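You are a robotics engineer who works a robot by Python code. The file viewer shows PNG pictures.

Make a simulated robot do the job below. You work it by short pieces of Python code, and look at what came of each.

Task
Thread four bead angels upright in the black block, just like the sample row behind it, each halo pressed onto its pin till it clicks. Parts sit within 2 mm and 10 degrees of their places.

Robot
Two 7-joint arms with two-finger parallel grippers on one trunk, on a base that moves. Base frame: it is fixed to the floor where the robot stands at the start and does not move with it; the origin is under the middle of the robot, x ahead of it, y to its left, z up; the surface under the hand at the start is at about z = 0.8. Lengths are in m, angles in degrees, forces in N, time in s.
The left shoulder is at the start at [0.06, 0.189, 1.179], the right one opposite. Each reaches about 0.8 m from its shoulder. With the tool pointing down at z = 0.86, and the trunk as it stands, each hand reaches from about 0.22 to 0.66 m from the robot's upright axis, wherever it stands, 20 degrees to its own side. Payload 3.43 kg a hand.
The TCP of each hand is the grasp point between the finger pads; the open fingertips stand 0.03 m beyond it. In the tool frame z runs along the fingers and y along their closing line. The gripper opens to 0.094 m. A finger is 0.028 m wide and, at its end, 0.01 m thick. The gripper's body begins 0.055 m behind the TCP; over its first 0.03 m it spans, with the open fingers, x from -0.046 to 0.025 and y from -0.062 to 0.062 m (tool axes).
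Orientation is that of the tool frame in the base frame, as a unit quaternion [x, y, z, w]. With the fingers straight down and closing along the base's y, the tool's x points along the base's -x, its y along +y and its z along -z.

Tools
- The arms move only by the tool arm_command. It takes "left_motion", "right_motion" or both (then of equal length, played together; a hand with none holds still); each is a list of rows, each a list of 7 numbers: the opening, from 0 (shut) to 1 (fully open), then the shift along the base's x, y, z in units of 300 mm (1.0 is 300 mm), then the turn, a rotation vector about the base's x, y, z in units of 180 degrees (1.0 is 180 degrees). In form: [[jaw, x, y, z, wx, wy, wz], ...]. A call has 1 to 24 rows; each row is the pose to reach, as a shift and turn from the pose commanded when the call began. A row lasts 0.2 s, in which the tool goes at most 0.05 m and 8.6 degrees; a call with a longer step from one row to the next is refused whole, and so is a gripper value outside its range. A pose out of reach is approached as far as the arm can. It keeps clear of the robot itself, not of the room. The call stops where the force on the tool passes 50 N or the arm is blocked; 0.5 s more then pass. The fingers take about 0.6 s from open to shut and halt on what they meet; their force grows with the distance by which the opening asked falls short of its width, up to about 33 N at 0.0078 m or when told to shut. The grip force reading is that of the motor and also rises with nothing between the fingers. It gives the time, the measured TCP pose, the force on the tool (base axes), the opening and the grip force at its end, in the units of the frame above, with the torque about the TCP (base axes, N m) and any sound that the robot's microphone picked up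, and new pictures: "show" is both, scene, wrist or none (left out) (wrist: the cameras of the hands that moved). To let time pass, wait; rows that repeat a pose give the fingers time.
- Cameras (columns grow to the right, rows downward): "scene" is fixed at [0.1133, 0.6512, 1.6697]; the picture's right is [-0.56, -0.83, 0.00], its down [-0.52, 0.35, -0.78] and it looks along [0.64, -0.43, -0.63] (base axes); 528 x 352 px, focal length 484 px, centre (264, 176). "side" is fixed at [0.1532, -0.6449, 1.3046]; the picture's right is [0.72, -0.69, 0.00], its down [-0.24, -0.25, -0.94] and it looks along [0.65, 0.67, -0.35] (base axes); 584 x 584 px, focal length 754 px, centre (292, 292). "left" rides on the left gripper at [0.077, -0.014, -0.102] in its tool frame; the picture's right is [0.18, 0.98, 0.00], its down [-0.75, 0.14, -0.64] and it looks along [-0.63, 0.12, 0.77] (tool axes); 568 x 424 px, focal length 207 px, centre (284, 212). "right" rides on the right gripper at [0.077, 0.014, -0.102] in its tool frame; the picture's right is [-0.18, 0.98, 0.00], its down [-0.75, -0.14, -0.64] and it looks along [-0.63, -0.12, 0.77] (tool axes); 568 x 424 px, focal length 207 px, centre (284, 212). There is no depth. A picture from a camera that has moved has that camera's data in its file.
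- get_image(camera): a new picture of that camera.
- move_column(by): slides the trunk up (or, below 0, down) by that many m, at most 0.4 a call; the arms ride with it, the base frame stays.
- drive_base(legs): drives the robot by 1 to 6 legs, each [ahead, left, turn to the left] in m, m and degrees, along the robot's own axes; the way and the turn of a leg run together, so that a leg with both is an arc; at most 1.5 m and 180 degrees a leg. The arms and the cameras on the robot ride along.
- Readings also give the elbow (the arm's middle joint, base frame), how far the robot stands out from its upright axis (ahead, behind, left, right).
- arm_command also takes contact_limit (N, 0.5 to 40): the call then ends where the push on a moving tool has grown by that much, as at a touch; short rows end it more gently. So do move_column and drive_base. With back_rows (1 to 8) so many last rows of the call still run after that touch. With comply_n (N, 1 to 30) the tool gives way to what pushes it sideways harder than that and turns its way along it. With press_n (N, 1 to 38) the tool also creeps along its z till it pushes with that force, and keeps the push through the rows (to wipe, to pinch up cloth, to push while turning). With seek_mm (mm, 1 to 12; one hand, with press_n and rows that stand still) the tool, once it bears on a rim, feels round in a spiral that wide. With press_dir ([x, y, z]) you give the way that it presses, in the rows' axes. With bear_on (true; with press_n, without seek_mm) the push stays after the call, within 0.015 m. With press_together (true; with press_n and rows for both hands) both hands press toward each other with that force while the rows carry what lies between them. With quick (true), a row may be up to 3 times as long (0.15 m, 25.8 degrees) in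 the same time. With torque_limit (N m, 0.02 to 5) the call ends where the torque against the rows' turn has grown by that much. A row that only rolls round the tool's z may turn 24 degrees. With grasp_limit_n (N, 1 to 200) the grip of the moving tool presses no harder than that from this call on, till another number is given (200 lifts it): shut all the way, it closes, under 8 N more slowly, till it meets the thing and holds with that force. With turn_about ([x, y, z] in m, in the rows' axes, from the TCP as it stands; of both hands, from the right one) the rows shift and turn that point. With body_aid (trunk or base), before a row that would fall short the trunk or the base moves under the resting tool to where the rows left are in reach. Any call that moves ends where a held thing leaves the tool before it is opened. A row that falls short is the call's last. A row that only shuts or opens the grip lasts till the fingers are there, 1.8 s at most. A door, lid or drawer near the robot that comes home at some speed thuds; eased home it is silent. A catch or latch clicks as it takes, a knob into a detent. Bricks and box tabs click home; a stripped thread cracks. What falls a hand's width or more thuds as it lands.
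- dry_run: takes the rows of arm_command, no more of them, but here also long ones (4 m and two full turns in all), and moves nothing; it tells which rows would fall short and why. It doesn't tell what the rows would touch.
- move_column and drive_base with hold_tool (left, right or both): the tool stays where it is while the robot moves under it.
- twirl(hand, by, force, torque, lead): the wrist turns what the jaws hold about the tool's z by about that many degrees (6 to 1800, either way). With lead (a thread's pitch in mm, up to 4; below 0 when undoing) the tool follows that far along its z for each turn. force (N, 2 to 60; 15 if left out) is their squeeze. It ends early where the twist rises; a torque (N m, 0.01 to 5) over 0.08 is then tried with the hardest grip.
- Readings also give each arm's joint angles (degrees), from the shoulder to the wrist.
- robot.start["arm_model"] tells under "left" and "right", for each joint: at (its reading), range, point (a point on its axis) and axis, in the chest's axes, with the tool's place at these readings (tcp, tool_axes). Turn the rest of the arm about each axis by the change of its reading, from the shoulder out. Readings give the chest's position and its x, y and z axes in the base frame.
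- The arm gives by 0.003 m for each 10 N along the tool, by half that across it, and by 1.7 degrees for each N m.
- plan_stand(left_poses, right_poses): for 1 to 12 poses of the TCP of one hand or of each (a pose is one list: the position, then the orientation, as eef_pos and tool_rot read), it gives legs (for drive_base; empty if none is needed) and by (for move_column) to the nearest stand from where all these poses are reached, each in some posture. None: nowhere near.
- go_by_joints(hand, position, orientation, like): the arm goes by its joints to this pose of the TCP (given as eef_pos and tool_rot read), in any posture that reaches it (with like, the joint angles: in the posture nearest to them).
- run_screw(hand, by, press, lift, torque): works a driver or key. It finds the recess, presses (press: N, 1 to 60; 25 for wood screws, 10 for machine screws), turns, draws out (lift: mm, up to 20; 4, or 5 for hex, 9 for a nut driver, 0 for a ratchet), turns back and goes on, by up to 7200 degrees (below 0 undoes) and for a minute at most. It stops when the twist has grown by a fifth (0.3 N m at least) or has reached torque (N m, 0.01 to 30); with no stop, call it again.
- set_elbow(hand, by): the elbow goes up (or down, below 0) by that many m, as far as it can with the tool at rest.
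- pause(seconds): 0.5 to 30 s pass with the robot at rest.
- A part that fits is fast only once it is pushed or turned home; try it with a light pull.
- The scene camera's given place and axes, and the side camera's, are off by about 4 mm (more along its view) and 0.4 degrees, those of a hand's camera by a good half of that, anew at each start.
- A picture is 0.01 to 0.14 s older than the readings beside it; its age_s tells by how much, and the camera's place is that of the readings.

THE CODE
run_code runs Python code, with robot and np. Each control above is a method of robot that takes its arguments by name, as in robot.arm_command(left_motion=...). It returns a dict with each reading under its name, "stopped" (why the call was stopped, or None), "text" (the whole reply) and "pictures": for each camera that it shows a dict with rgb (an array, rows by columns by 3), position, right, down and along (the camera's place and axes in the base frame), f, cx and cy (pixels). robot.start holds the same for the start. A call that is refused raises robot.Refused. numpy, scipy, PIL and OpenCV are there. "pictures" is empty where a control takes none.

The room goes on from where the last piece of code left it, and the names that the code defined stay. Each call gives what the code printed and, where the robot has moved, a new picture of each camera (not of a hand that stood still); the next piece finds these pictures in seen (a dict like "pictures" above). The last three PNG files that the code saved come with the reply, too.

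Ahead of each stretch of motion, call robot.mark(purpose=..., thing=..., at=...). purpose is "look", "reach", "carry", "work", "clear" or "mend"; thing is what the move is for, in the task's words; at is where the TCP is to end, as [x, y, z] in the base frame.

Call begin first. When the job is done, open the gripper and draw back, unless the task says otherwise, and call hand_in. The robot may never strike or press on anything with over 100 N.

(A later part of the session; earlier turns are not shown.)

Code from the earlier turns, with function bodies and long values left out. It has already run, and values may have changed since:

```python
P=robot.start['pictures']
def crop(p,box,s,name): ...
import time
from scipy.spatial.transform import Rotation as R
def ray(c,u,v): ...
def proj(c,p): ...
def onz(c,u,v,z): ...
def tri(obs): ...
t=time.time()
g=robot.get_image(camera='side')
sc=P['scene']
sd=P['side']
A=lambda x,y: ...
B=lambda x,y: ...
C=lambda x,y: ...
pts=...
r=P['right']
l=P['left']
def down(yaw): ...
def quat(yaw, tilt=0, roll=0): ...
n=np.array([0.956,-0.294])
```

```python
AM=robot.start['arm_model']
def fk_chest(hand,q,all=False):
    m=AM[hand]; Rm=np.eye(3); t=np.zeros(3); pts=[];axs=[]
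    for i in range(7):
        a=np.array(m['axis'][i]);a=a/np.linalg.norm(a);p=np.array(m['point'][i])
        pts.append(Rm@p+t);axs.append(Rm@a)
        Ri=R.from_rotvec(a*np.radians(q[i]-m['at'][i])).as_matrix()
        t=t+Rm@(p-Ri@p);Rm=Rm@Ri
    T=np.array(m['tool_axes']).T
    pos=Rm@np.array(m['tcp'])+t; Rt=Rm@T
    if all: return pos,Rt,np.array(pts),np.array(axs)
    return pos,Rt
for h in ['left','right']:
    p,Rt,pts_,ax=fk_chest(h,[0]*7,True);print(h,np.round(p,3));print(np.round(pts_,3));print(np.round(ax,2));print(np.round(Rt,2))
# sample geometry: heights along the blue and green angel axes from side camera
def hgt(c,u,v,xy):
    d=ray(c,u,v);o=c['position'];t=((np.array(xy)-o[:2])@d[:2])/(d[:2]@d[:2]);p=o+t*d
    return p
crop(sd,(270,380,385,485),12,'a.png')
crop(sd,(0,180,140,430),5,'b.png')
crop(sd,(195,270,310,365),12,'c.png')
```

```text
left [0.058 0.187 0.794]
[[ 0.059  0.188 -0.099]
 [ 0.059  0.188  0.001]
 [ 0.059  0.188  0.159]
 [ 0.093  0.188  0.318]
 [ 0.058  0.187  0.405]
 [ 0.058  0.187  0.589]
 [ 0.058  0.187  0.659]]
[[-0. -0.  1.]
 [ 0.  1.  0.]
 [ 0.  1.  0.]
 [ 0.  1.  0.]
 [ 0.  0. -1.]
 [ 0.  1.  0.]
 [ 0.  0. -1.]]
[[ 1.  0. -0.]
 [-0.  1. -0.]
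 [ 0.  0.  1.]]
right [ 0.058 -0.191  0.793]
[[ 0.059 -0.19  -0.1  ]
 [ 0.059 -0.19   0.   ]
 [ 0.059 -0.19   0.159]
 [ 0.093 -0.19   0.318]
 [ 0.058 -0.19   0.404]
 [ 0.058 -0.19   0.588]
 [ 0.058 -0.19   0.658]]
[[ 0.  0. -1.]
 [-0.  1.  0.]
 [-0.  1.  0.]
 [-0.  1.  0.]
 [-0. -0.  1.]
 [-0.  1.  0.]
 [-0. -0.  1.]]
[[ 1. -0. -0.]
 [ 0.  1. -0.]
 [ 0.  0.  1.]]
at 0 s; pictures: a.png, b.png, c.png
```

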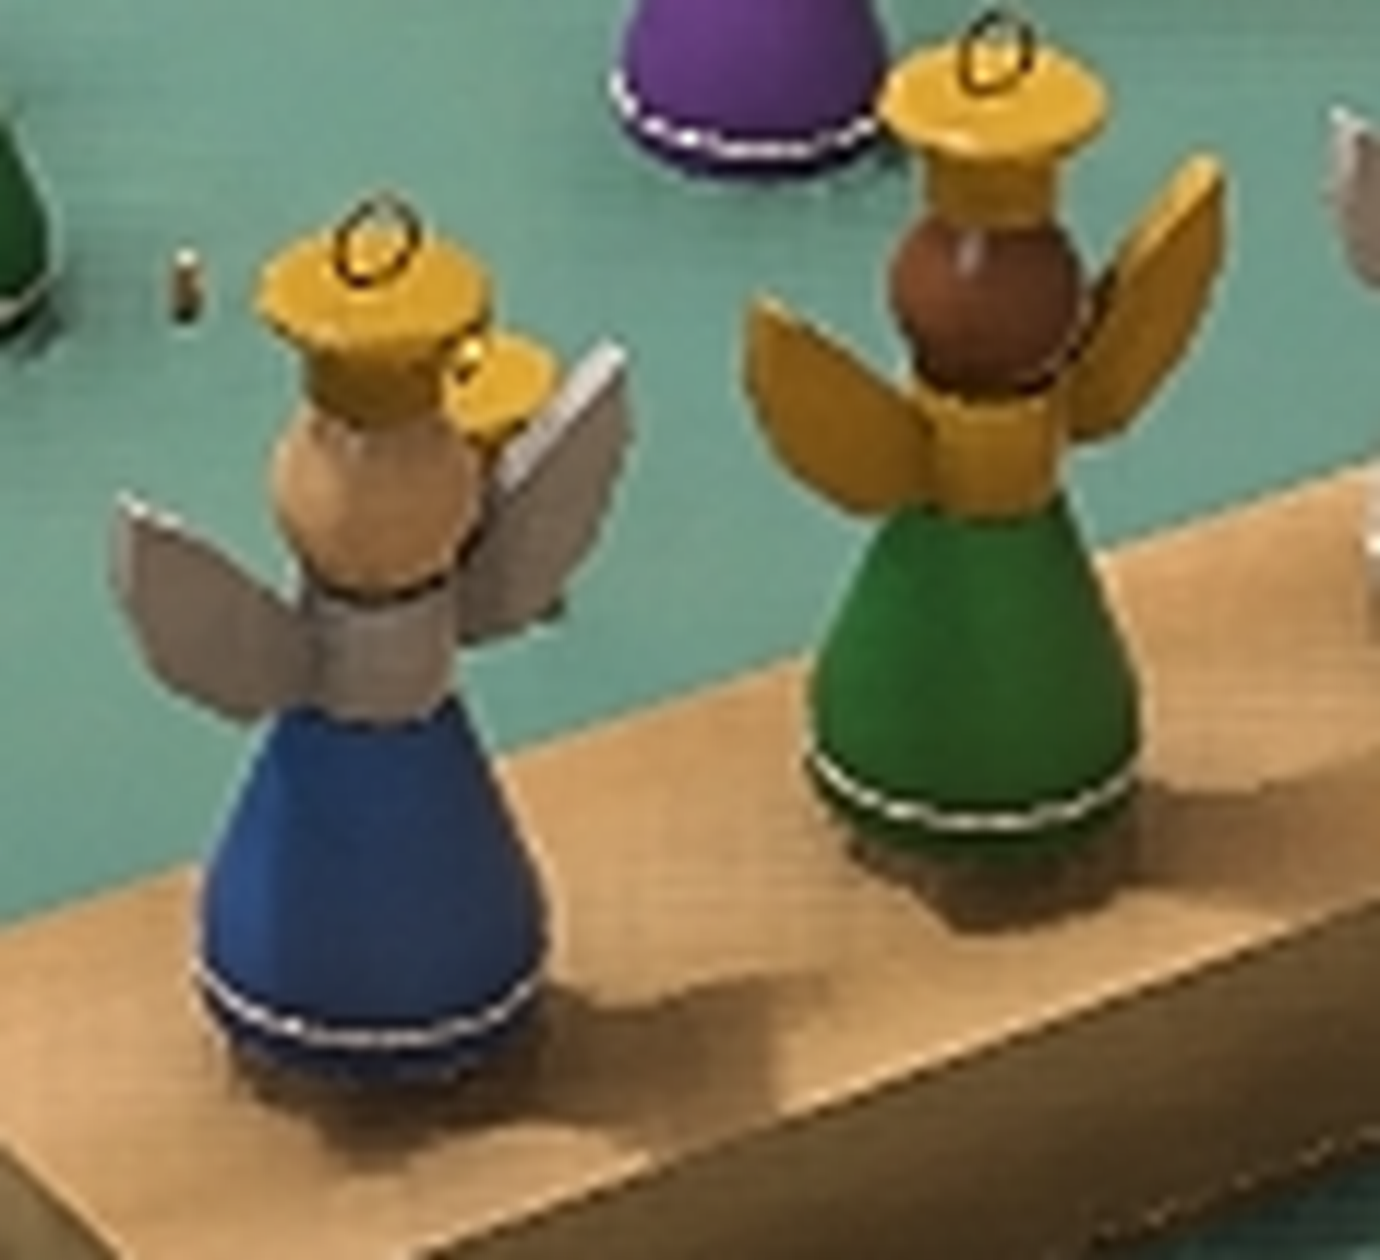

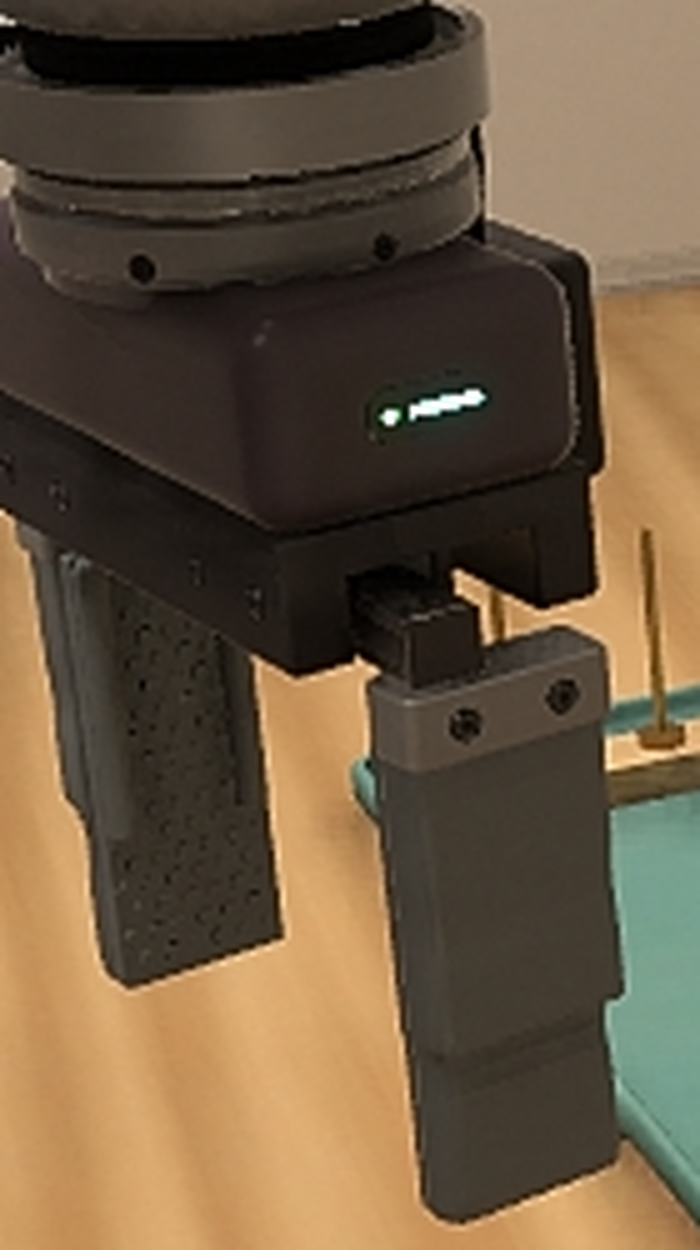

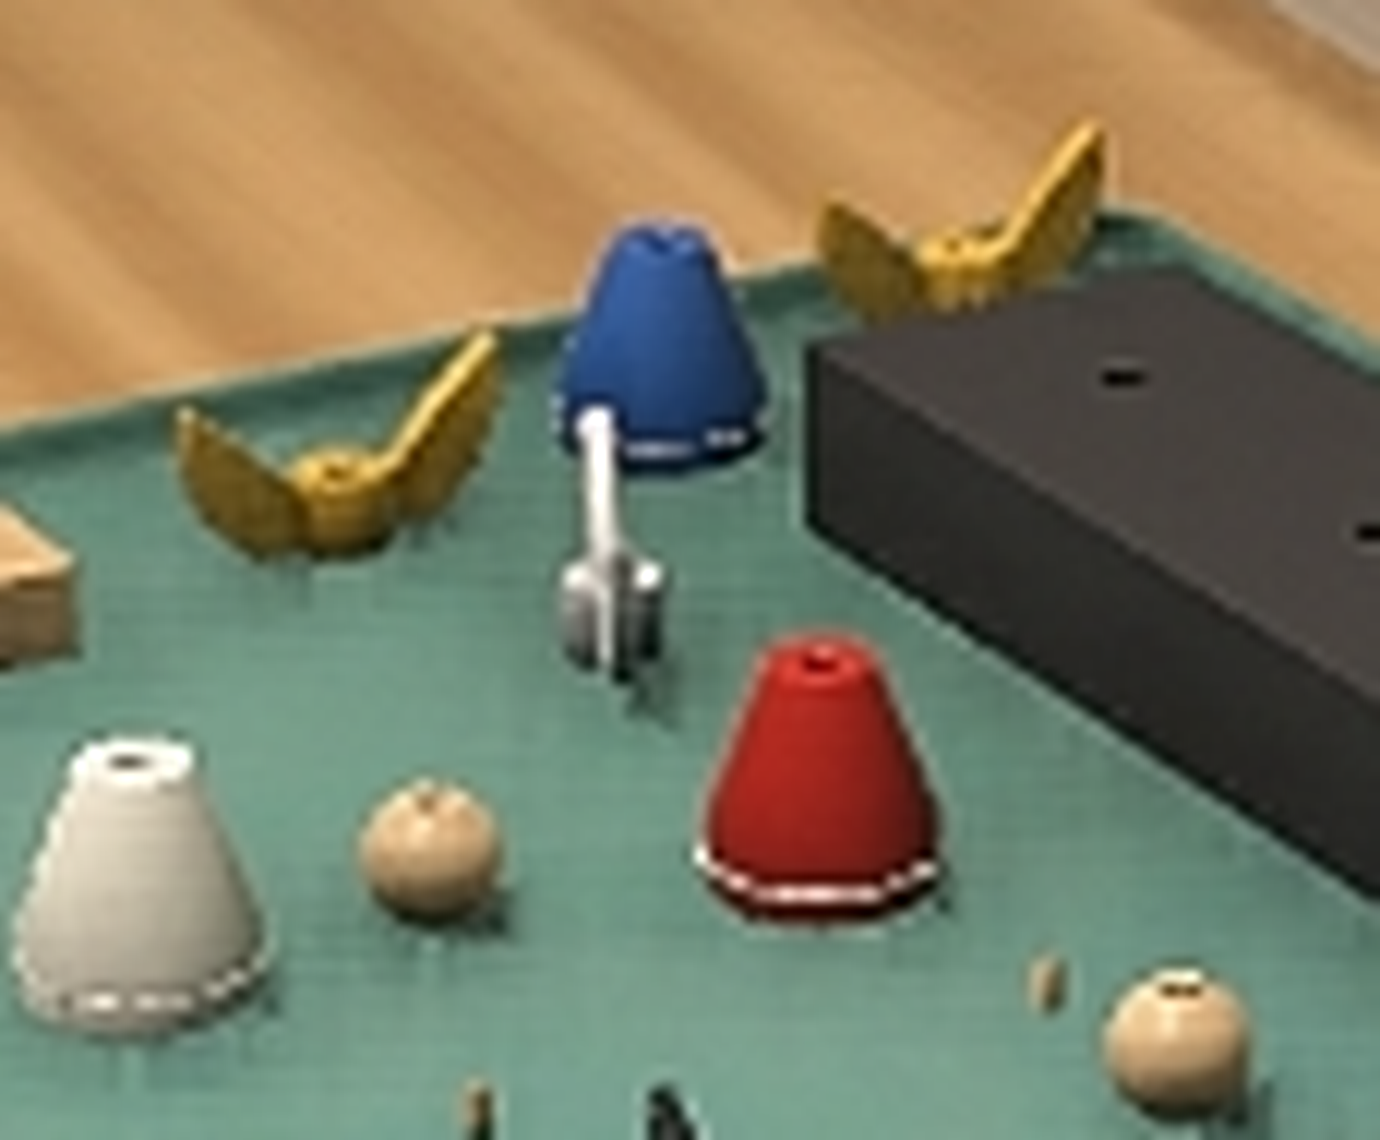

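```python
D=lambda x,y:(sd,195+x/12,270+y/12)
Rr=lambda x,y:(r,250+x/4,150+y/4)
L3=lambda x,y:(l,x/3,y/3)
M={}
more={'G1a':(A(240,566),D(185,412)),'G1b':(A(205,485),D(490,338)),'G2a':(A(116,425),D(828,205)),'G2b':(A(84,354),D(1092,125)),'G2':(A(103,403),D(958,245)),
'S1far':(A(277,468),D(597,412)),'S2':(Rr(364,219),C(122,568),L3(94,586)),'S2far':(Rr(415,245),C(94,478)),'halo3':(A(967,430),L3(237,736),C(478,330))}
for k,o in {**pts,**more}.items():
    p,e=tri(o);M[k]=p
    if k in more: print(k,np.round(p,4),e)
for k,(x,y),z in [('G1a',(240,555),0.835),('G1b',(205,485),0.835),('G2a',(116,412),0.835),('G2b',(84,354),0.835),('S1a',(277,468),0.835),('S1b',(380,468),0.835),('halo4',(180,408),0.82),('pin4fl',(371,864),0.825)]:
    print(k,np.round(onz(*A(x,y),z),4))
for k,(x,y) in {'G1a':(185,412),'G1b':(490,338),'G2a':(828,205),'G2b':(1092,125),'S1far':(597,412)}.items():
    print('side',k,np.round(onz(*D(x,y),0.832),4))
print('S2',np.round(onz(*Rr(415,245),0.834),4),np.round(onz(*Rr(320,234),0.834),4))
pegs=[onz(*A(x,y),0.812) for x,y in [(453,477),(578,445),(702,412),(628,550),(487,592),(937,347),(1027,436),(1113,405),(1165,465),(1219,526),(1207,588)]]
th=np.radians(-12.7);tn=np.array([np.cos(th),np.sin(th)]);ts=np.array([-np.sin(th),np.cos(th)])
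for p in pegs: print('peg',np.round(p,3),round(p[:2]@tn,3),round(p[:2]@ts,3))
for k,p in M.items(): print(k,round(p[:2]@tn,3),round(p[:2]@ts,3),round(p[2],3))
crop(sc,(155,180,245,250),14,'a.png')
```

```text
G1a [0.8879 0.324  0.829 ] [array([-0.69, -2.95]), array([-2.69,  3.26])]
G1b [0.9401 0.3147 0.8319] [array([-0.35, -1.52]), array([-1.34,  1.71])]
G2a [1.0159 0.3284 0.8267] [array([-0.56, -2.89]), array([-2.47,  3.28])]
G2b [1.0673 0.3211 0.8313] [array([-0.34, -1.77]), array([-1.47,  2.03])]
G2 [1.0415 0.3243 0.8171] [array([-0.36, -1.78]), array([-1.51,  2.03])]
S1far [0.9302 0.2793 0.8327] [array([-0.36, -1.57]), array([-1.42,  1.81])]
S2 [ 0.5929 -0.0663  0.8179] [array([-1.47,  1.34]), array([-5.11,  3.58]), array([0.8 , 1.85])]
S2far [ 0.609  -0.0391  0.8283] [array([0.18, 2.03]), array([-2.24,  3.03])]
halo3 [ 0.7667 -0.0399  0.8148] [array([ 0.48, -0.27]), array([0.23, 1.54]), array([-1.48,  3.08])]
G1a [0.8792 0.3262 0.835 ]
G1b [0.9317 0.3178 0.835 ]
G2a [1.0053 0.3309 0.835 ]
G2b [1.056 0.325 0.835]
S1a [0.9225 0.2824 0.835 ]
S1b [0.8938 0.2398 0.835 ]
halo4 [1.0054 0.296  0.82  ]
pin4fl [0.6942 0.3623 0.825 ]
side G1a [0.8962 0.3269 0.832 ]
side G1b [0.9472 0.3194 0.832 ]
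side G2a [1.0214 0.3275 0.832 ]
side G2b [1.0758 0.3261 0.832 ]
side S1far [0.9389 0.2857 0.832 ]
S2 [ 0.5982 -0.0412  0.834 ] [ 0.5821 -0.0882  0.834 ]
peg [0.889 0.201 0.812] 0.823 0.391
peg [0.873 0.135 0.812] 0.822 0.323
peg [0.857 0.066 0.812] 0.822 0.253
peg [0.796 0.157 0.812] 0.742 0.328
peg [0.811 0.23  0.812] 0.741 0.402
peg [ 0.828 -0.071  0.812] 0.824 0.113
peg [ 0.748 -0.063  0.812] 0.743 0.103
peg [ 0.74  -0.117  0.812] 0.748 0.048
peg [ 0.692 -0.107  0.812] 0.699 0.048
peg [ 0.645 -0.098  0.812] 0.651 0.046
peg [ 0.618 -0.062  0.812] 0.616 0.075
hole1 0.914 0.443 0.836
hole2 0.914 0.375 0.836
hole4 0.914 0.239 0.837
pin1top 0.755 0.505 0.893
pin2top 0.704 0.505 0.893
pin1fl 0.754 0.506 0.823
pin2fl 0.704 0.506 0.823
pin3fl 0.654 0.506 0.823
white 0.731 0.386 0.839
red 0.824 0.37 0.839
green 0.724 0.194 0.84
blue 0.882 0.524 0.837
purple 0.828 0.181 0.839
headL1 0.774 0.387 0.816
headL2 0.828 0.285 0.816
headD1 0.669 0.466 0.815
headD2 0.955 -0.024 0.816
halo1 0.721 0.46 0.817
halo2 0.714 0.238 0.817
wingG1 0.821 0.512 0.818
wingS1 0.836 0.454 0.817
sBlueHalo 0.667 0.005 0.915
sRedHalo 0.873 0.01 0.913
sampleCorner 0.629 0.036 0.838
blockcorner 0.883 0.202 0.836
G1a 0.795 0.511 0.829
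G1b 0.848 0.514 0.832
G2a 0.919 0.544 0.827
G2b 0.971 0.548 0.831
G2 0.945 0.545 0.817
S1far 0.846 0.477 0.833
S2 0.593 0.066 0.818
S2far 0.603 0.096 0.828
halo3 0.757 0.13 0.815
at 0 s; pictures: a.png
```

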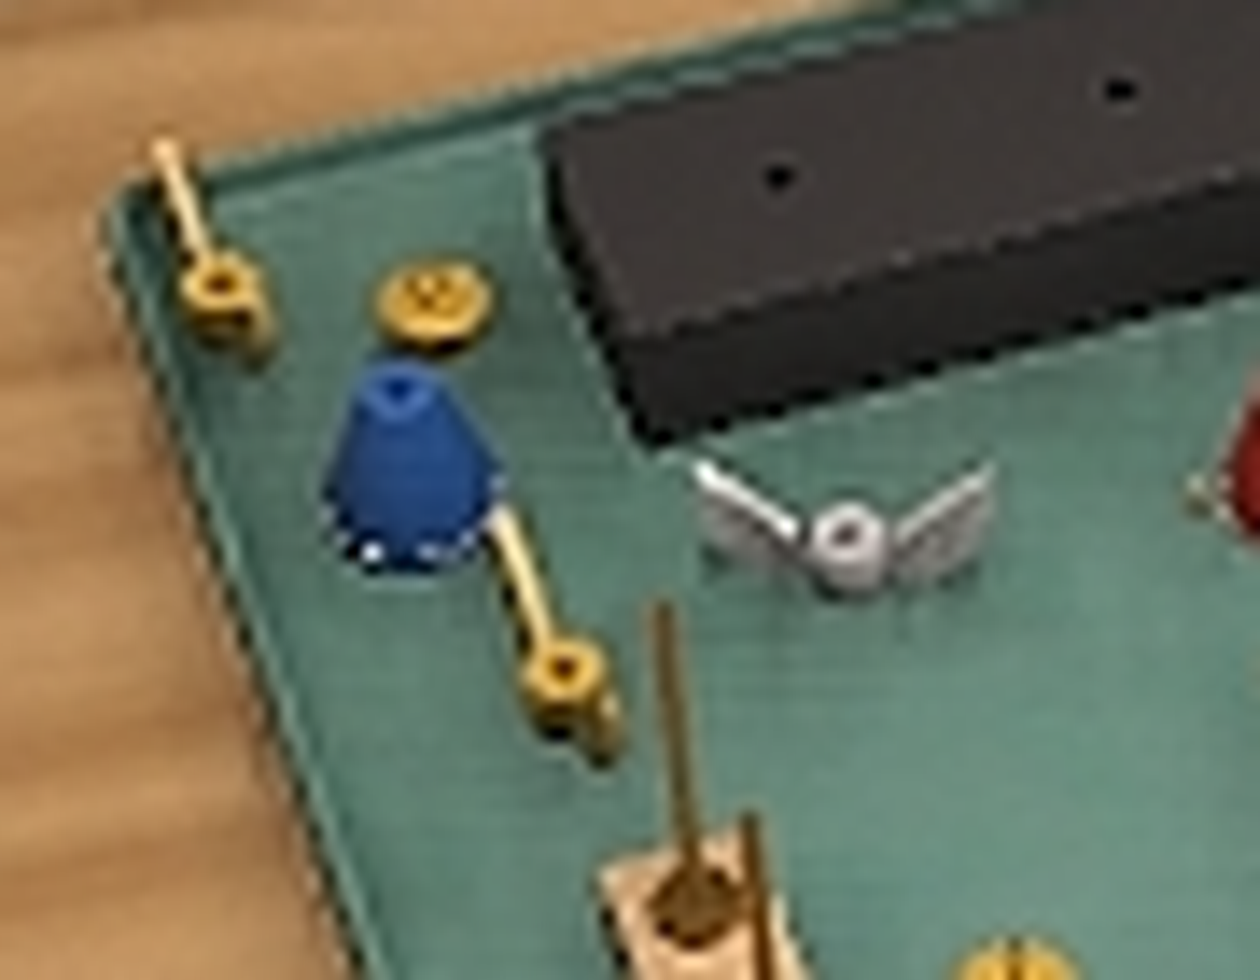

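```python
n=np.array([np.cos(np.radians(-16.8)),np.sin(np.radians(-16.8))]);s=np.array([-n[1],n[0]])
res=set()
t0=time.time()
for hand in ['left_poses','right_poses']:
  for ss in [0.1,0.25,0.4,0.55]:
    for nn in [0.84,0.88,0.92,0.96,1.0]:
        p=(n*nn+s*ss).tolist()+[1.0]
        o=robot.plan_stand(**{hand:[p+quat(-17,20)]})
        if o['legs']:
            L=np.array(o['legs']).sum(0)
            res.add((round(float(L[:2]@n),3),round(float(L[:2]@s),3),float(L[2]),o['by'],hand[:1],nn,ss))
for x in sorted(res): print(x)
print(time.time()-t0)
```

```text
(0.122, 0.115, -90.0, 0.0, 'l', 0.84, 0.25)
(0.122, 0.115, -90.0, 0.0, 'l', 0.88, 0.25)
(0.122, 0.115, -90.0, 0.0, 'l', 0.92, 0.25)
(0.122, 0.115, 60.0, 0.0, 'r', 0.84, 0.1)
(0.122, 0.115, 60.0, 0.0, 'r', 0.84, 0.25)
(0.122, 0.115, 60.0, 0.0, 'r', 0.88, 0.1)
(0.122, 0.115, 60.0, 0.0, 'r', 0.88, 0.25)
(0.122, 0.115, 60.0, 0.0, 'r', 0.92, 0.1)
(0.122, 0.115, 60.0, 0.0, 'r', 0.92, 0.25)
(0.129, 0.352, -90.0, 0.0, 'l', 0.84, 0.4)
(0.129, 0.352, -90.0, 0.0, 'l', 0.84, 0.55)
(0.129, 0.352, -90.0, 0.0, 'l', 0.88, 0.4)
(0.129, 0.352, -90.0, 0.0, 'l', 0.88, 0.55)
(0.129, 0.352, -90.0, 0.0, 'l', 0.92, 0.4)
(0.129, 0.352, 60.0, 0.0, 'r', 0.84, 0.4)
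(0.129, 0.352, 60.0, 0.0, 'r', 0.84, 0.55)
(0.129, 0.352, 60.0, 0.0, 'r', 0.88, 0.4)
(0.129, 0.352, 60.0, 0.0, 'r', 0.92, 0.4)
(0.135, 0.589, 60.0, 0.0, 'r', 0.88, 0.55)
(0.135, 0.589, 60.0, 0.0, 'r', 0.92, 0.55)
(0.135, 0.589, 60.0, 0.0, 'r', 0.96, 0.55)
(0.461, -0.488, -15.0, 0.0, 'l', 0.84, 0.1)
(0.626, -0.516, -15.0, 0.0, 'l', 0.88, 0.1)
(0.626, -0.516, -15.0, 0.0, 'l', 0.92, 0.1)
(0.626, -0.516, -15.0, 0.0, 'l', 0.96, 0.1)
(0.698, -0.494, -15.0, 0.0, 'l', 1.0, 0.1)
22.76121163368225
at 0 s; pictures: scene, side
```

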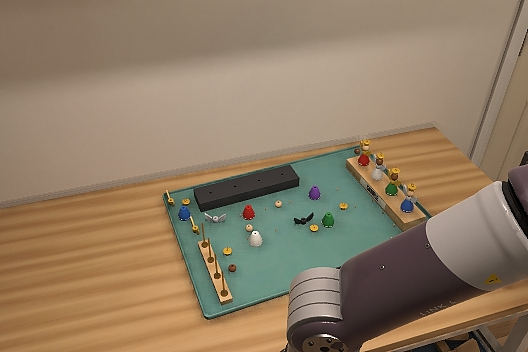

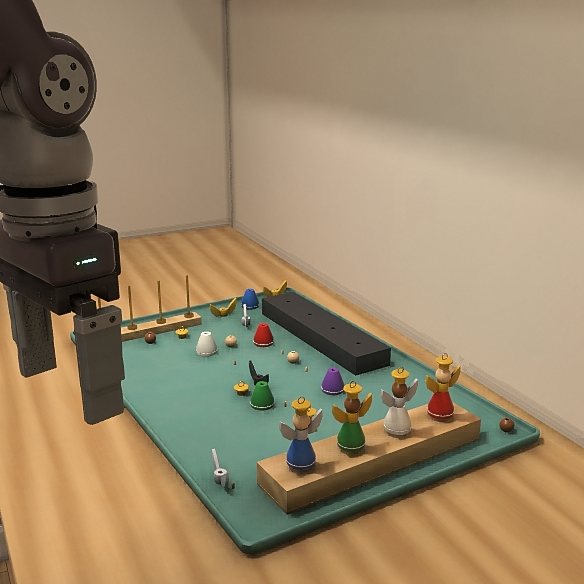

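```python
crop(r,(230,0,360,50),10,'a.png')
crop(l,(0,0,260,90),6,'b.png')
crop(sc,(400,270,528,352),9,'c.png')
```

```text
at 0 s; pictures: a.png, b.png, c.png
```

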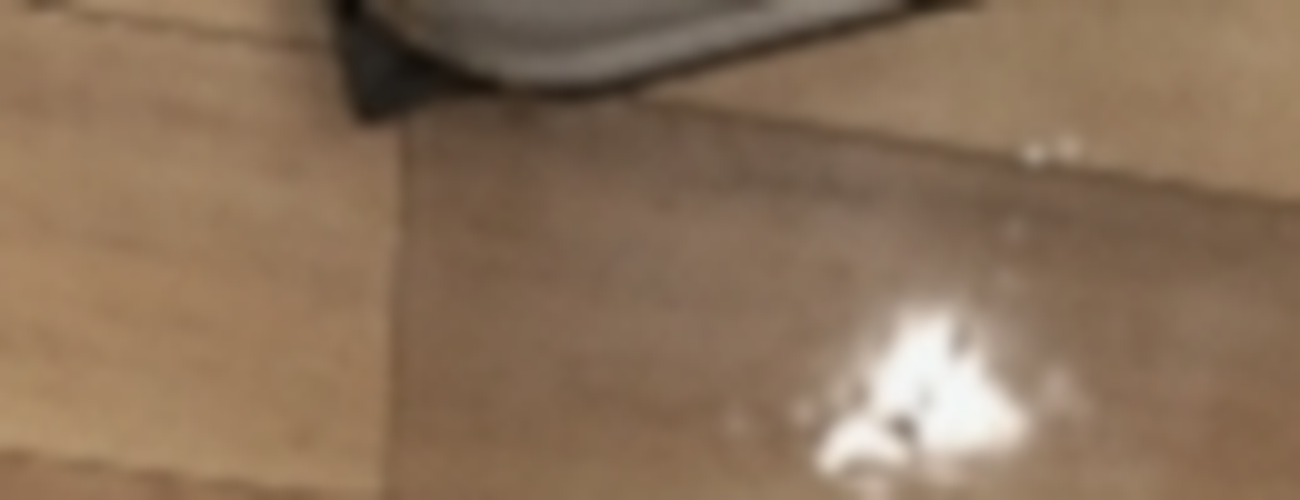

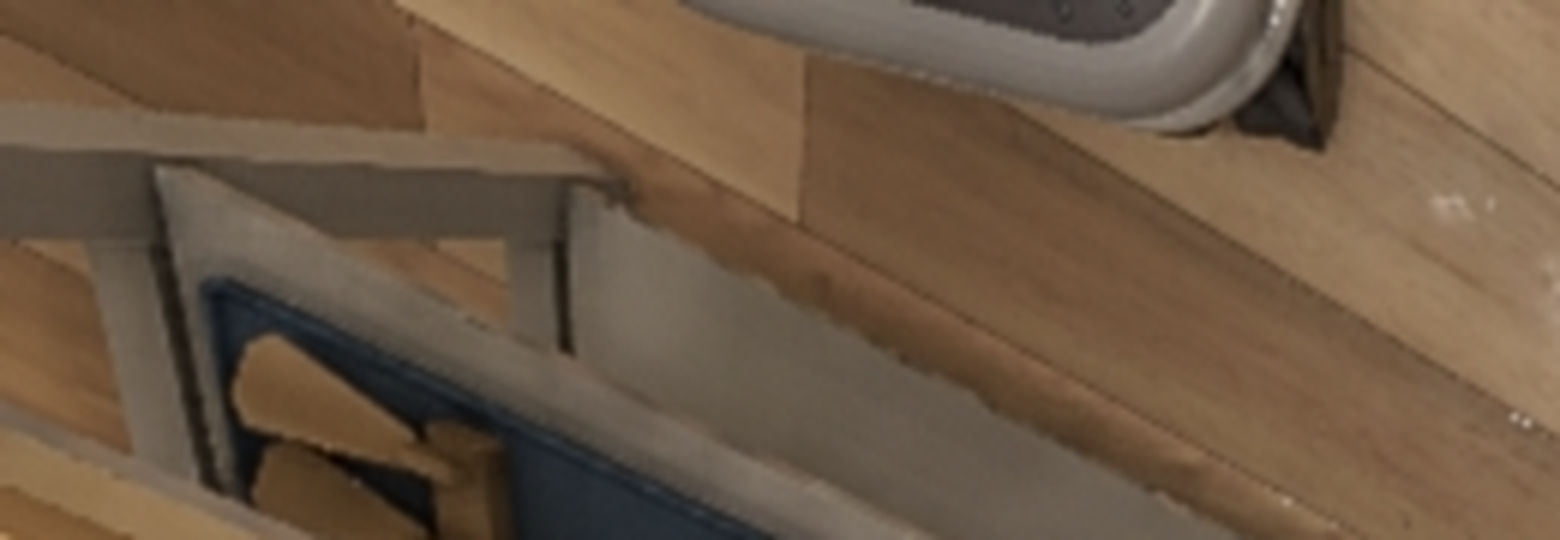

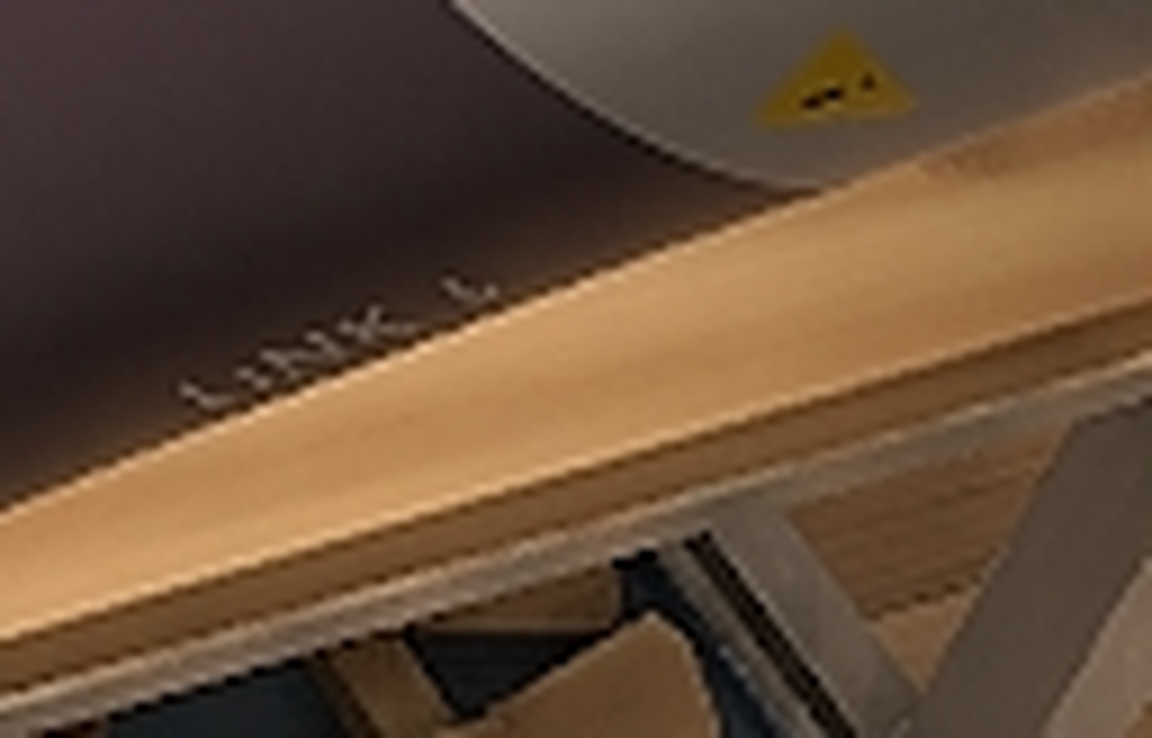

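```python
TH=-12.7
RT=R.from_euler('z',TH,degrees=True).as_matrix()
def W(a,b,z): return RT@np.array([a,b,z])
def TF(p): return RT.T@np.asarray(p,float)
def Rtool(hd,tau):
    # hd: heading in tray frame of the way the fingers lean; camera on top
    h=np.radians(hd+TH);t=np.radians(tau)
    f=np.array([np.cos(h),np.sin(h),0]);u=np.array([0,0,1.])
    z=f*np.sin(t)-u*np.cos(t);x=f*np.cos(t)+u*np.sin(t)
    return np.stack([x,np.cross(z,x),z],1)
CORNER=np.array([-0.014,0,0.030])
def tcp_for(p,hd,tau,fwd,up):
    # point p sits fwd ahead of and up above the fingers' lowest edge
    Rm=Rtool(hd,tau);h=np.radians(hd+TH);f=np.array([np.cos(h),np.sin(h),0])
    return np.asarray(p)-f*fwd-np.array([0,0,up])-Rm@CORNER,Rm
def ik_all(pos,Rm,base,zsh=1.179):
    bx,by,bh=base;Rb=R.from_euler('z',bh,degrees=True).as_matrix()
    p=Rb.T@(pos-np.array([bx,by,zsh]));Rc=Rb.T@Rm
    w=p-Rc[:,2]*0.205-np.array([0.0589,-0.1897,0])
    az=np.arctan2(w[1],w[0]);rr=np.hypot(w[0],w[1]);out=[]
    for t4 in np.arange(70,200,2.):
        t=np.radians(t4);d=np.array([np.sin(t),np.cos(t)]);e=np.array([np.cos(t),-np.sin(t)])
        E=np.array([rr,w[2]])-0.270*d+0.035*e
        L=np.linalg.norm(E);l1,l2=0.159,0.1626
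        c=(L*L-l1*l1-l2*l2)/(2*l1*l2)
        if abs(c)>1: continue
        for sg in (1,-1):
            b=sg*np.arccos(c);q2=np.arctan2(E[0],E[1])-np.arctan2(l2*np.sin(b),l1+l2*np.cos(b))
            q2=np.degrees(q2);q3=np.degrees(b)-12.07;q4=t4-q2-q3
            if not(-18<q2<155 and -26<q3<95 and 2<q4<147): continue
            Rf=R.from_euler('z',az).as_matrix()@R.from_euler('y',t).as_matrix()
            a1,a2,a3=R.from_matrix(Rf.T@Rc).as_euler('ZYZ',degrees=True)
            wr=lambda x:(x+180)%360-180
            for (b1,b2,b3) in ((a1,a2,a3),(wr(a1+180),-a2,wr(a3+180))):
                out.append([-np.degrees(az),q2,q3,q4,b1,b2,b3])
    return np.array(out),np.linalg.norm(w)
# check sign conventions
q=[80,60,10,50,-120,-50,-40];pp,RR=fk_chest('right',q);o,_=ik_all(pp+[0,0,1.179],RR,(0,0,0));print(np.round(o[np.argsort(abs(o[:,1]-60)+abs(o[:,2]-10))[:4]],1))
```

```text
[[  80.    59.9   10.7   49.4 -120.   -50.1  -40. ]
 [  80.    59.9   10.7   49.4   60.    50.1  140. ]
 [  80.    56.6   19.8   41.6 -121.4  -51.1  -37.8]
 [  80.    56.6   19.8   41.6   58.6   51.1  142.2]]
at 0 s; pictures: none, as the robot has not moved
```

```python
FL=0.808;BT=0.8365
# tray-frame map
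MP={k:TF(M[k])[:2].copy() for k in ['white','red','green','blue','purple','headL1','headL2','headD1','headD2','halo1','halo2','halo3']}
MP.update(halo4=np.array([0.921,0.509]),G1=np.array([0.821,0.512]),G2=np.array([0.945,0.545]),S1=np.array([0.836,0.454]),S2=np.array([0.595,0.068]),black=np.array([0.745,0.253]))
for i in range(4):
    MP['pin%d'%(i+1)]=np.array([0.754-0.05*i,0.506]);MP['hole%d'%(i+1)]=np.array([0.914,0.443-0.068*i]);MP['samp%d'%i]=np.array([0.667+0.0685*i,0.007])
WY={'G1':2,'G2':4,'S1':69,'S2':84,'black':60}
PEGS=[TF(p)[:2] for p in pegs]+[np.array([0.742,0.178])]
def revolve(prof,c,z0,n=24):
    out=[]
    for (r0,h0),(r1,h1) in zip(prof[:-1],prof[1:]):
        for t in np.linspace(0,1,max(2,int(np.hypot(r1-r0,h1-h0)/0.002)+1)):
            rr=r0+(r1-r0)*t;h=h0+(h1-h0)*t;an=np.linspace(0,2*np.pi,n,endpoint=False)
            out.append(np.stack([c[0]+rr*np.cos(an),c[1]+rr*np.sin(an),np.full(n,z0+h)],1))
    return np.vstack(out)
PB=[(0.016,0),(0.016,0.007),(0.007,0.032)];PH=[(0.009*np.sin(t),0.0085-0.009*np.cos(t)) for t in np.linspace(0.35,2.8,8)]
PHA=[(0.006,0),(0.006,0.009),(0.0105,0.010),(0.0105,0.013),(0.004,0.013),(0.003,0.020)];PP=[(0.0065,0),(0.0065,0.004),(0.0015,0.004),(0.0015,0.074)]
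def wingpts(c,z0,yaw):
    d=np.array([np.cos(np.radians(yaw)),np.sin(np.radians(yaw))]);o=[revolve([(0.007,0),(0.007,0.012),(0.002,0.012)],c,z0)]
    for sg in(1,-1):
        for x in np.linspace(0.007,0.026,10):
            t=(x-0.007)/0.019
            for h in np.linspace(0.020*t**2.5,0.012+0.016*t,6): o.append([[c[0]+sg*x*d[0],c[1]+sg*x*d[1],z0+h]])
    return np.vstack(o)
def boxtop(a0,a1,b0,b1,z):
    g=np.meshgrid(np.linspace(a0,a1,int((a1-a0)/0.003)+2),np.linspace(b0,b1,int((b1-b0)/0.003)+2));return np.stack([g[0].ravel(),g[1].ravel(),np.full(g[0].size,z)],1)
def angel(c,z0,yaw,lv=5):
    o=[revolve(PP,c,z0),revolve(PB,c,z0+0.004),wingpts(c,z0+0.036,yaw),revolve(PH,c,z0+0.048),revolve(PHA,c,z0+0.065)]
    return np.vstack(o[:lv])
def world(gone=(),built={}):
    O={}
    for k,c in MP.items():
        if k in gone: continue
        if k in('white','red','green','blue','purple'):O[k]=revolve(PB,c,FL)
        elif k.startswith('head'):O[k]=revolve(PH,c,FL)
        elif k.startswith('halo'):O[k]=revolve(PHA,c,FL)
        elif k in WY:O[k]=wingpts(c,FL,WY[k])
        elif k.startswith('pin'):O[k]=revolve(PP,c,0.8195)
        elif k.startswith('samp'):O[k]=angel(c,BT,0)
    for k,lv in built.items(): O['A'+k]=angel(MP[k],BT,90,lv)
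    O['block']=boxtop(0.883,0.945,0.202,0.480,BT);O['sblock']=boxtop(0.629,0.907,-0.024,0.038,BT);O['rack']=boxtop(0.583,0.775,0.494,0.518,0.8195)
    O['pegs']=np.vstack([revolve([(0.0015,0),(0.0015,0.008)],c,FL,6) for c in PEGS])
    O['rim']=np.vstack([boxtop(0.575,0.99,0.555,0.56,0.815),boxtop(0.575,0.99,-0.055,-0.05,0.815),boxtop(0.57,0.575,-0.05,0.56,0.815),boxtop(0.985,0.99,-0.05,0.56,0.815)])
    wall=boxtop(0,0.3,-0.15,0.7,0)[::7];O['wall']=np.stack([1.005+0.044*wall[:,1],wall[:,1],0.8+wall[:,0]],1)
    return {k:v@RT.T for k,v in O.items()}
def gboxes(g):
    B=[((-0.046,-0.062,-0.115),(0.025,0.062,-0.055)),((-0.045,-0.045,-0.26),(0.045,0.045,-0.115)),((0.025,-0.012,-0.135),(0.102,0.04,-0.088))]
    for sg in(1,-1):
        for x,t,z0,z1 in((0.014,0.0105,0.002,0.030),(0.0175,0.016,-0.055,0.003)):
            y=sorted([sg*g/2,sg*(g/2+t)]);B.append(((-x,y[0],z0),(x,y[1],z1)))
    return np.array(B)
def clear(pos,Rm,g,O,skip=()):
    best=(1,None);Bx=gboxes(g);c=Bx.mean(1);h=(Bx[:,1]-Bx[:,0])/2
    for k,v in O.items():
        if k in skip: continue
        q=(v-pos)@Rm;q=q[(abs(q)<[0.13,0.1,0.3]).all(1)]
        if not len(q): continue
        d=abs(q[:,None]-c)-h;sd_=np.linalg.norm(np.maximum(d,0),axis=2)+np.minimum(d.max(2),0)
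        if sd_.min()<best[0]:best=(sd_.min(),k)
    return best
def base_for(a,b):
    sh=W(a,b,0)[:2];Rb=R.from_euler('z',73.2,degrees=True).as_matrix()[:2,:2];c=sh-Rb@[0.0589,-0.1897];return (c[0],c[1],73.2)
def fam(o):
    if not len(o): return o
    return o[(o[:,4]<0)&(o[:,4]>-160)&(o[:,5]>-110)&(o[:,5]<52)&(abs(o[:,6])<168)&(abs(o[:,0])<127)]
BASE=base_for(0.403,0.385);print(BASE,np.array(BASE[:2])@n,np.array(BASE[:2])@s)
O=world()
def scan(k,z,fwd,up,g,hds,tau=33,O=O,base=BASE):
    line=k+': '
    for hd in hds:
        pos,Rm=tcp_for(W(*MP[k],z),hd,tau,fwd,up);o,d=ik_all(pos,Rm,base);o2=fam(o);c,w=clear(pos,Rm,g,O,(k,))
        line+='\n   %d: ik %d/%d d=%.3f clr %.1f %s'%(hd,len(o2),len(o)//2,d,c*1000,w)+(' J=%s'%np.round(o2[len(o2)//2]) if len(o2) else '')
    print(line)
hds=[-105,-90,-75,-60,-45,-30,-15,0]
for k in ['blue','red','white','green']: scan(k,FL+0.005,0.002,0.004,0.042,hds)
for k in ['halo4','halo1','halo2','halo3']: scan(k,FL+0.011,0.003,0.009,0.030,hds)
```

```text
(np.float64(0.2791537283641601), np.float64(0.28542599254068884), 73.2) 0.1847421194530863 0.3539281714944859
blue: 
   -105: ik 0/10 d=0.592 clr -0.4 halo4
   -90: ik 0/9 d=0.568 clr -2.5 halo4
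   -75: ik 0/9 d=0.541 clr -0.7 halo4
   -60: ik 6/11 d=0.511 clr 1.0 G1 J=[ 56.  62.  31.  51. -48.  47. -53.]
   -45: ik 14/14 d=0.483 clr -3.9 G1 J=[ 57.  49.  55.  40. -55.  40. -61.]
   -30: ik 15/15 d=0.456 clr 1.0 G1 J=[ 58.  42.  62.  44. -67.  30. -63.]
   -15: ik 15/15 d=0.435 clr -0.2 rim J=[ 61.  38.  65.  49. -86.  20. -59.]
   0: ik 16/16 d=0.420 clr -0.1 rim J=[  65.   38.   58.   61. -129.   15.  -32.]
red: 
   -105: ik 2/13 d=0.491 clr 12.2 headL1 J=[ 74.  70.   4.  79. -39.  50. -31.]
   -90: ik 8/15 d=0.464 clr 9.9 headL1 J=[ 72.  52.  39.  63. -48.  46. -36.]
   -75: ik 15/15 d=0.435 clr 8.7 headL1 J=[ 72.  38.  65.  49. -55.  42. -45.]
   -60: ik 14/14 d=0.407 clr 13.7 pegs J=[ 72.  36.  61.  63. -75.  33. -37.]
   -45: ik 14/14 d=0.382 clr 8.6 pegs J=[  74.   34.   60.   72. -101.   28.  -26.]
   -30: ik 14/14 d=0.361 clr 3.6 pegs J=[  78.   31.   61.   77. -130.   26.  -14.]
   -15: ik 9/14 d=0.348 clr -0.5 pegs J=[  83.   23.   74.   71. -153.   22.  -10.]
   0: ik 0/14 d=0.345 clr -1.7 pegs
white: 
   -105: ik 11/16 d=0.411 clr 1.5 headL1 J=[ 68.  43.  46.  75. -42.  44. -20.]
   -90: ik 13/13 d=0.386 clr 2.2 headL1 J=[ 66.  33.  63.  68. -51.  41. -23.]
   -75: ik 15/15 d=0.359 clr 0.9 headL1 J=[ 65.  34.  57.  82. -72.  35. -14.]
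   -60: ik 14/14 d=0.332 clr 0.1 headL1 J=[ 65.  32.  57.  89. -96.  33.  -4.]
   -45: ik 15/15 d=0.307 clr 1.1 pegs J=[  67.   28.   62.   92. -119.   34.    3.]
   -30: ik 13/13 d=0.286 clr 0.5 pegs J=[  71.   26.   65.   95. -141.   37.    7.]
   -15: ik 6/12 d=0.272 clr 1.2 pegs J=[  77.   13.   83.   86. -158.   35.    1.]
   0: ik 0/11 d=0.267 clr 3.4 pegs
green: 
   -105: ik 14/14 d=0.396 clr 0.3 pegs J=[ 98.  34.  62.  66. -62.  38. -30.]
   -90: ik 15/15 d=0.368 clr 3.8 pegs J=[ 99.  34.  57.  79. -87.  32. -19.]
   -75: ik 15/15 d=0.343 clr 8.6 pegs J=[ 101.   33.   56.   87. -114.   31.   -7.]
   -60: ik 14/14 d=0.322 clr 3.1 black J=[ 105.   31.   58.   91. -139.   33.   -0.]
   -45: ik 7/15 d=0.308 clr -3.2 black J=[ 110.   16.   81.   77. -155.   27.   -5.]
   -30: ik 0/14 d=0.304 clr -0.6 black
   -15: ik 1/16 d=0.309 clr 1.8 halo2 J=[ 124.    8.   94.   66.  -34.  -22. -168.]
   0: ik 0/14 d=0.324 clr 1.7 halo2
halo4: 
   -105: ik 0/0 d=0.621 clr 0.1 blue
   -90: ik 0/0 d=0.595 clr -0.6 blue
   -75: ik 0/8 d=0.567 clr -3.6 blue
   -60: ik 4/10 d=0.537 clr -1.2 blue J=[ 60.  72.  16.  52. -47.  48. -59.]
   -45: ik 13/13 d=0.508 clr 0.7 G2 J=[ 60.  57.  46.  38. -52.  41. -69.]
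   -30: ik 14/14 d=0.482 clr -2.4 G2 J=[ 62.  49.  55.  40. -62.  30. -72.]
   -15: ik 15/15 d=0.462 clr 0.9 block J=[ 65.  43.  63.  40. -72.  20. -78.]
   0: ik 17/17 d=0.449 clr -2.0 block J=[  69.   41.   61.   47. -101.    9.  -64.]
halo1: 
   -105: ik 7/17 d=0.430 clr -13.0 pin1 J=[ 57.  53.  28.  83. -34.  45. -16.]
   -90: ik 10/14 d=0.407 clr -9.2 pin1 J=[ 54.  42.  48.  74. -43.  43. -20.]
   -75: ik 14/14 d=0.382 clr -10.8 pin2 J=[ 52.  34.  59.  73. -54.  39. -21.]
   -60: ik 14/14 d=0.354 clr -19.7 pin3 J=[ 51.  32.  59.  81. -74.  34. -14.]
   -45: ik 14/14 d=0.327 clr -14.2 pin3 J=[ 52.  30.  60.  88. -98.  33.  -4.]
   -30: ik 16/16 d=0.302 clr -13.3 pin3 J=[  54.   33.   54.   99. -125.   36.    9.]
   -15: ik 13/13 d=0.282 clr -16.9 pin3 J=[  58.   24.   68.   95. -143.   38.    7.]
   0: ik 2/11 d=0.269 clr -17.5 pin3 J=[  65.    8.   88.   84. -159.   33.    0.]
halo2: 
   -105: ik 14/14 d=0.380 clr -5.0 black J=[ 91.  33.  60.  72. -62.  38. -23.]
   -90: ik 14/14 d=0.353 clr -5.2 black J=[ 91.  31.  61.  81. -83.  33. -15.]
   -75: ik 14/14 d=0.326 clr -5.2 black J=[  92.   30.   60.   88. -109.   32.   -3.]
   -60: ik 14/14 d=0.303 clr -4.4 black J=[  96.   30.   59.   95. -134.   36.    5.]
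   -45: ik 13/13 d=0.287 clr -3.2 black J=[ 101.   26.   64.   96. -154.   38.    5.]
   -30: ik 0/12 d=0.279 clr -0.5 black
   -15: ik 0/13 d=0.281 clr 1.4 green
   0: ik 3/14 d=0.292 clr 2.8 green J=[123.  49.  29. 118. -27. -47. 167.]
halo3: 
   -105: ik 15/15 d=0.441 clr 14.6 pegs J=[106.  38.  66.  46. -55.  41. -49.]
   -90: ik 14/14 d=0.413 clr 10.6 pegs J=[107.  36.  62.  60. -75.  32. -42.]
   -75: ik 14/14 d=0.388 clr 8.1 pegs J=[ 109.   34.   61.   69. -103.   26.  -30.]
   -60: ik 14/14 d=0.370 clr 4.9 pegs J=[ 113.   32.   61.   75. -133.   24.  -16.]
   -45: ik 5/15 d=0.359 clr 2.2 pegs J=[ 118.   20.   82.   59. -154.   16.  -14.]
   -30: ik 1/15 d=0.358 clr 2.9 pegs J=[ 124.   16.   92.   51.  -22.  -12. -165.]
   -15: ik 0/15 d=0.366 clr 2.5 pegs
   0: ik 0/15 d=0.384 clr 4.3 pegs
at 0 s; pictures: none, as the robot has not moved
```

```python
for k in ['headL1','headL2','headD1']: scan(k,FL+0.0085,0.0025,0.007,0.028,hds)
for k in ['pin1','pin4']: scan(k,0.835,0.002,0.005,0.02,[-90,-60,-45,-30,0])
for k in ['G1','G2']: scan(k,FL+0.009,0.027,0.003,0.014,[WY[k]])
for k in ['S1','S2']: scan(k,FL+0.009,0.027,0.003,0.014,[WY[k]-180])
for k in ['hole1','hole4']:
    scan(k,BT+0.036+0.009,0.027,0.003,0.014,[-90]);scan(k,BT+0.08+0.009,0.027,0.003,0.014,[-90]);scan(k,BT+0.01,0.002,0.004,0.04,[-90,-60,-45,-30])
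```

```text
headL1: 
   -105: ik 7/17 d=0.449 clr 1.3 white J=[ 70.  55.  28.  77. -40.  46. -24.]
   -90: ik 11/14 d=0.423 clr 2.1 white J=[ 68.  40.  56.  62. -48.  44. -31.]
   -75: ik 14/14 d=0.395 clr 1.3 white J=[ 67.  34.  63.  66. -62.  38. -30.]
   -60: ik 15/15 d=0.367 clr -1.6 white J=[ 67.  34.  57.  79. -86.  32. -19.]
   -45: ik 15/15 d=0.341 clr -2.4 white J=[  69.   33.   56.   87. -113.   31.   -7.]
   -30: ik 14/14 d=0.320 clr 2.6 white J=[  73.   30.   59.   91. -137.   33.   -0.]
   -15: ik 9/15 d=0.306 clr 6.5 white J=[  79.   18.   77.   80. -155.   29.   -3.]
   0: ik 0/15 d=0.301 clr 12.6 white
headL2: 
   -105: ik 6/15 d=0.484 clr 17.4 pegs J=[ 84.  64.  16.  74. -46.  47. -35.]
   -90: ik 12/15 d=0.456 clr 15.4 pegs J=[ 83.  46.  51.  55. -53.  43. -43.]
   -75: ik 15/15 d=0.427 clr 11.5 pegs J=[ 84.  37.  65.  53. -64.  36. -46.]
   -60: ik 14/14 d=0.401 clr 8.9 pegs J=[ 85.  36.  59.  67. -89.  28. -35.]
   -45: ik 14/14 d=0.379 clr 5.9 pegs J=[  89.   33.   62.   72. -117.   24.  -23.]
   -30: ik 14/14 d=0.364 clr 5.4 pegs J=[  93.   32.   60.   78. -149.   24.  -10.]
   -15: ik 0/15 d=0.358 clr 7.0 pegs
   0: ik 6/14 d=0.361 clr 6.7 pegs J=[ 104.   21.   81.   60.  -36.  -17. -161.]
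headD1: 
   -105: ik 10/14 d=0.392 clr -10.9 pin2 J=[ 52.  41.  47.  80. -32.  43. -12.]
   -90: ik 13/14 d=0.371 clr -6.7 pin2 J=[ 49.  32.  61.  75. -41.  41. -15.]
   -75: ik 14/14 d=0.347 clr -11.2 pin4 J=[ 46.  32.  58.  84. -58.  36.  -9.]
   -60: ik 14/14 d=0.322 clr -21.4 pin4 J=[ 44.  31.  58.  91. -78.  33.  -0.]
   -45: ik 14/14 d=0.296 clr -18.9 pin4 J=[  44.   30.   59.   97. -102.   34.   11.]
   -30: ik 11/11 d=0.271 clr -17.2 pin4 J=[  45.   22.   70.   96. -120.   36.   13.]
   -15: ik 9/9 d=0.250 clr -19.9 pin4 J=[  49.   16.   78.   96. -138.   40.   12.]
   0: ik 7/7 d=0.235 clr -20.2 pin4 J=[  57.   13.   83.   97. -158.   44.    8.]
pin1: 
   -90: ik 4/15 d=0.449 clr 10.5 rack J=[ 52.  54.  24.  80. -37.  48. -24.]
   -60: ik 14/14 d=0.395 clr 10.5 rack J=[ 48.  32.  59.  69. -57.  40. -32.]
   -45: ik 14/14 d=0.366 clr 7.2 pin3 J=[ 48.  29.  59.  78. -76.  34. -26.]
   -30: ik 14/14 d=0.339 clr -2.5 pin2 J=[  50.   28.   58.   86. -102.   31.  -14.]
   0: ik 16/16 d=0.299 clr 4.8 pin2 J=[  58.   28.   55.   99. -154.   35.    2.]
pin4: 
   -90: ik 13/14 d=0.344 clr 10.5 rack J=[ 36.  26.  61.  83. -32.  41. -10.]
   -60: ik 14/14 d=0.301 clr 10.5 rack J=[ 28.  25.  59.  96. -62.  33.  -0.]
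   -45: ik 15/15 d=0.277 clr 10.5 rack J=[ 26.  22.  64.  99. -81.  32.   7.]
   -30: ik 12/12 d=0.251 clr 10.5 rack J=[  25.   17.   69.  102. -101.   34.   15.]
   0: ik 6/6 d=0.206 clr 10.6 rack J=[  30.    7.   83.  105. -138.   42.   17.]
G1: 
   2: ik 12/14 d=0.341 clr -4.4 pin1 J=[  62.   26.   66.   80. -152.   26.   -7.]
G2: 
   4: ik 17/17 d=0.455 clr -0.2 rim J=[ 65.  42.  61.  45. -89.   9. -77.]
S1: 
   -111: ik 0/9 d=0.549 clr 11.3 G1
S2: 
   -96: ik 16/16 d=0.315 clr 5.2 rim J=[ 126.   32.   54.   96. -127.   34.    3.]
hole1: 
   -90: ik 0/9 d=0.557 clr 42.0 block
hole1: 
   -90: ik 0/10 d=0.552 clr 86.0 block
hole1: 
   -90: ik 0/9 d=0.556 clr 6.1 block
   -60: ik 9/12 d=0.497 clr 6.0 block J=[ 66.  51.  44.  45. -49.  45. -63.]
   -45: ik 14/14 d=0.469 clr 6.0 block J=[ 68.  41.  58.  42. -56.  36. -70.]
   -30: ik 17/17 d=0.445 clr 6.0 block J=[ 70.  36.  63.  48. -68.  25. -73.]
hole4: 
   -90: ik 1/11 d=0.520 clr 42.0 block J=[ 86.  63.  11.  64. -44.  51. -59.]
hole4: 
   -90: ik 0/13 d=0.514 clr 85.5 wall
hole4: 
   -90: ik 3/10 d=0.528 clr 6.0 block J=[ 89.  65.  21.  52. -45.  50. -61.]
   -60: ik 14/14 d=0.473 clr 6.0 block J=[ 91.  43.  56.  43. -59.  31. -76.]
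   -45: ik 15/15 d=0.452 clr 6.0 block J=[ 94.  36.  64.  44. -67.  21. -83.]
   -30: ik 15/15 d=0.438 clr 6.0 block J=[ 98.  33.  67.  46. -77.  10. -88.]
at 0 s; pictures: none, as the robot has not moved
```

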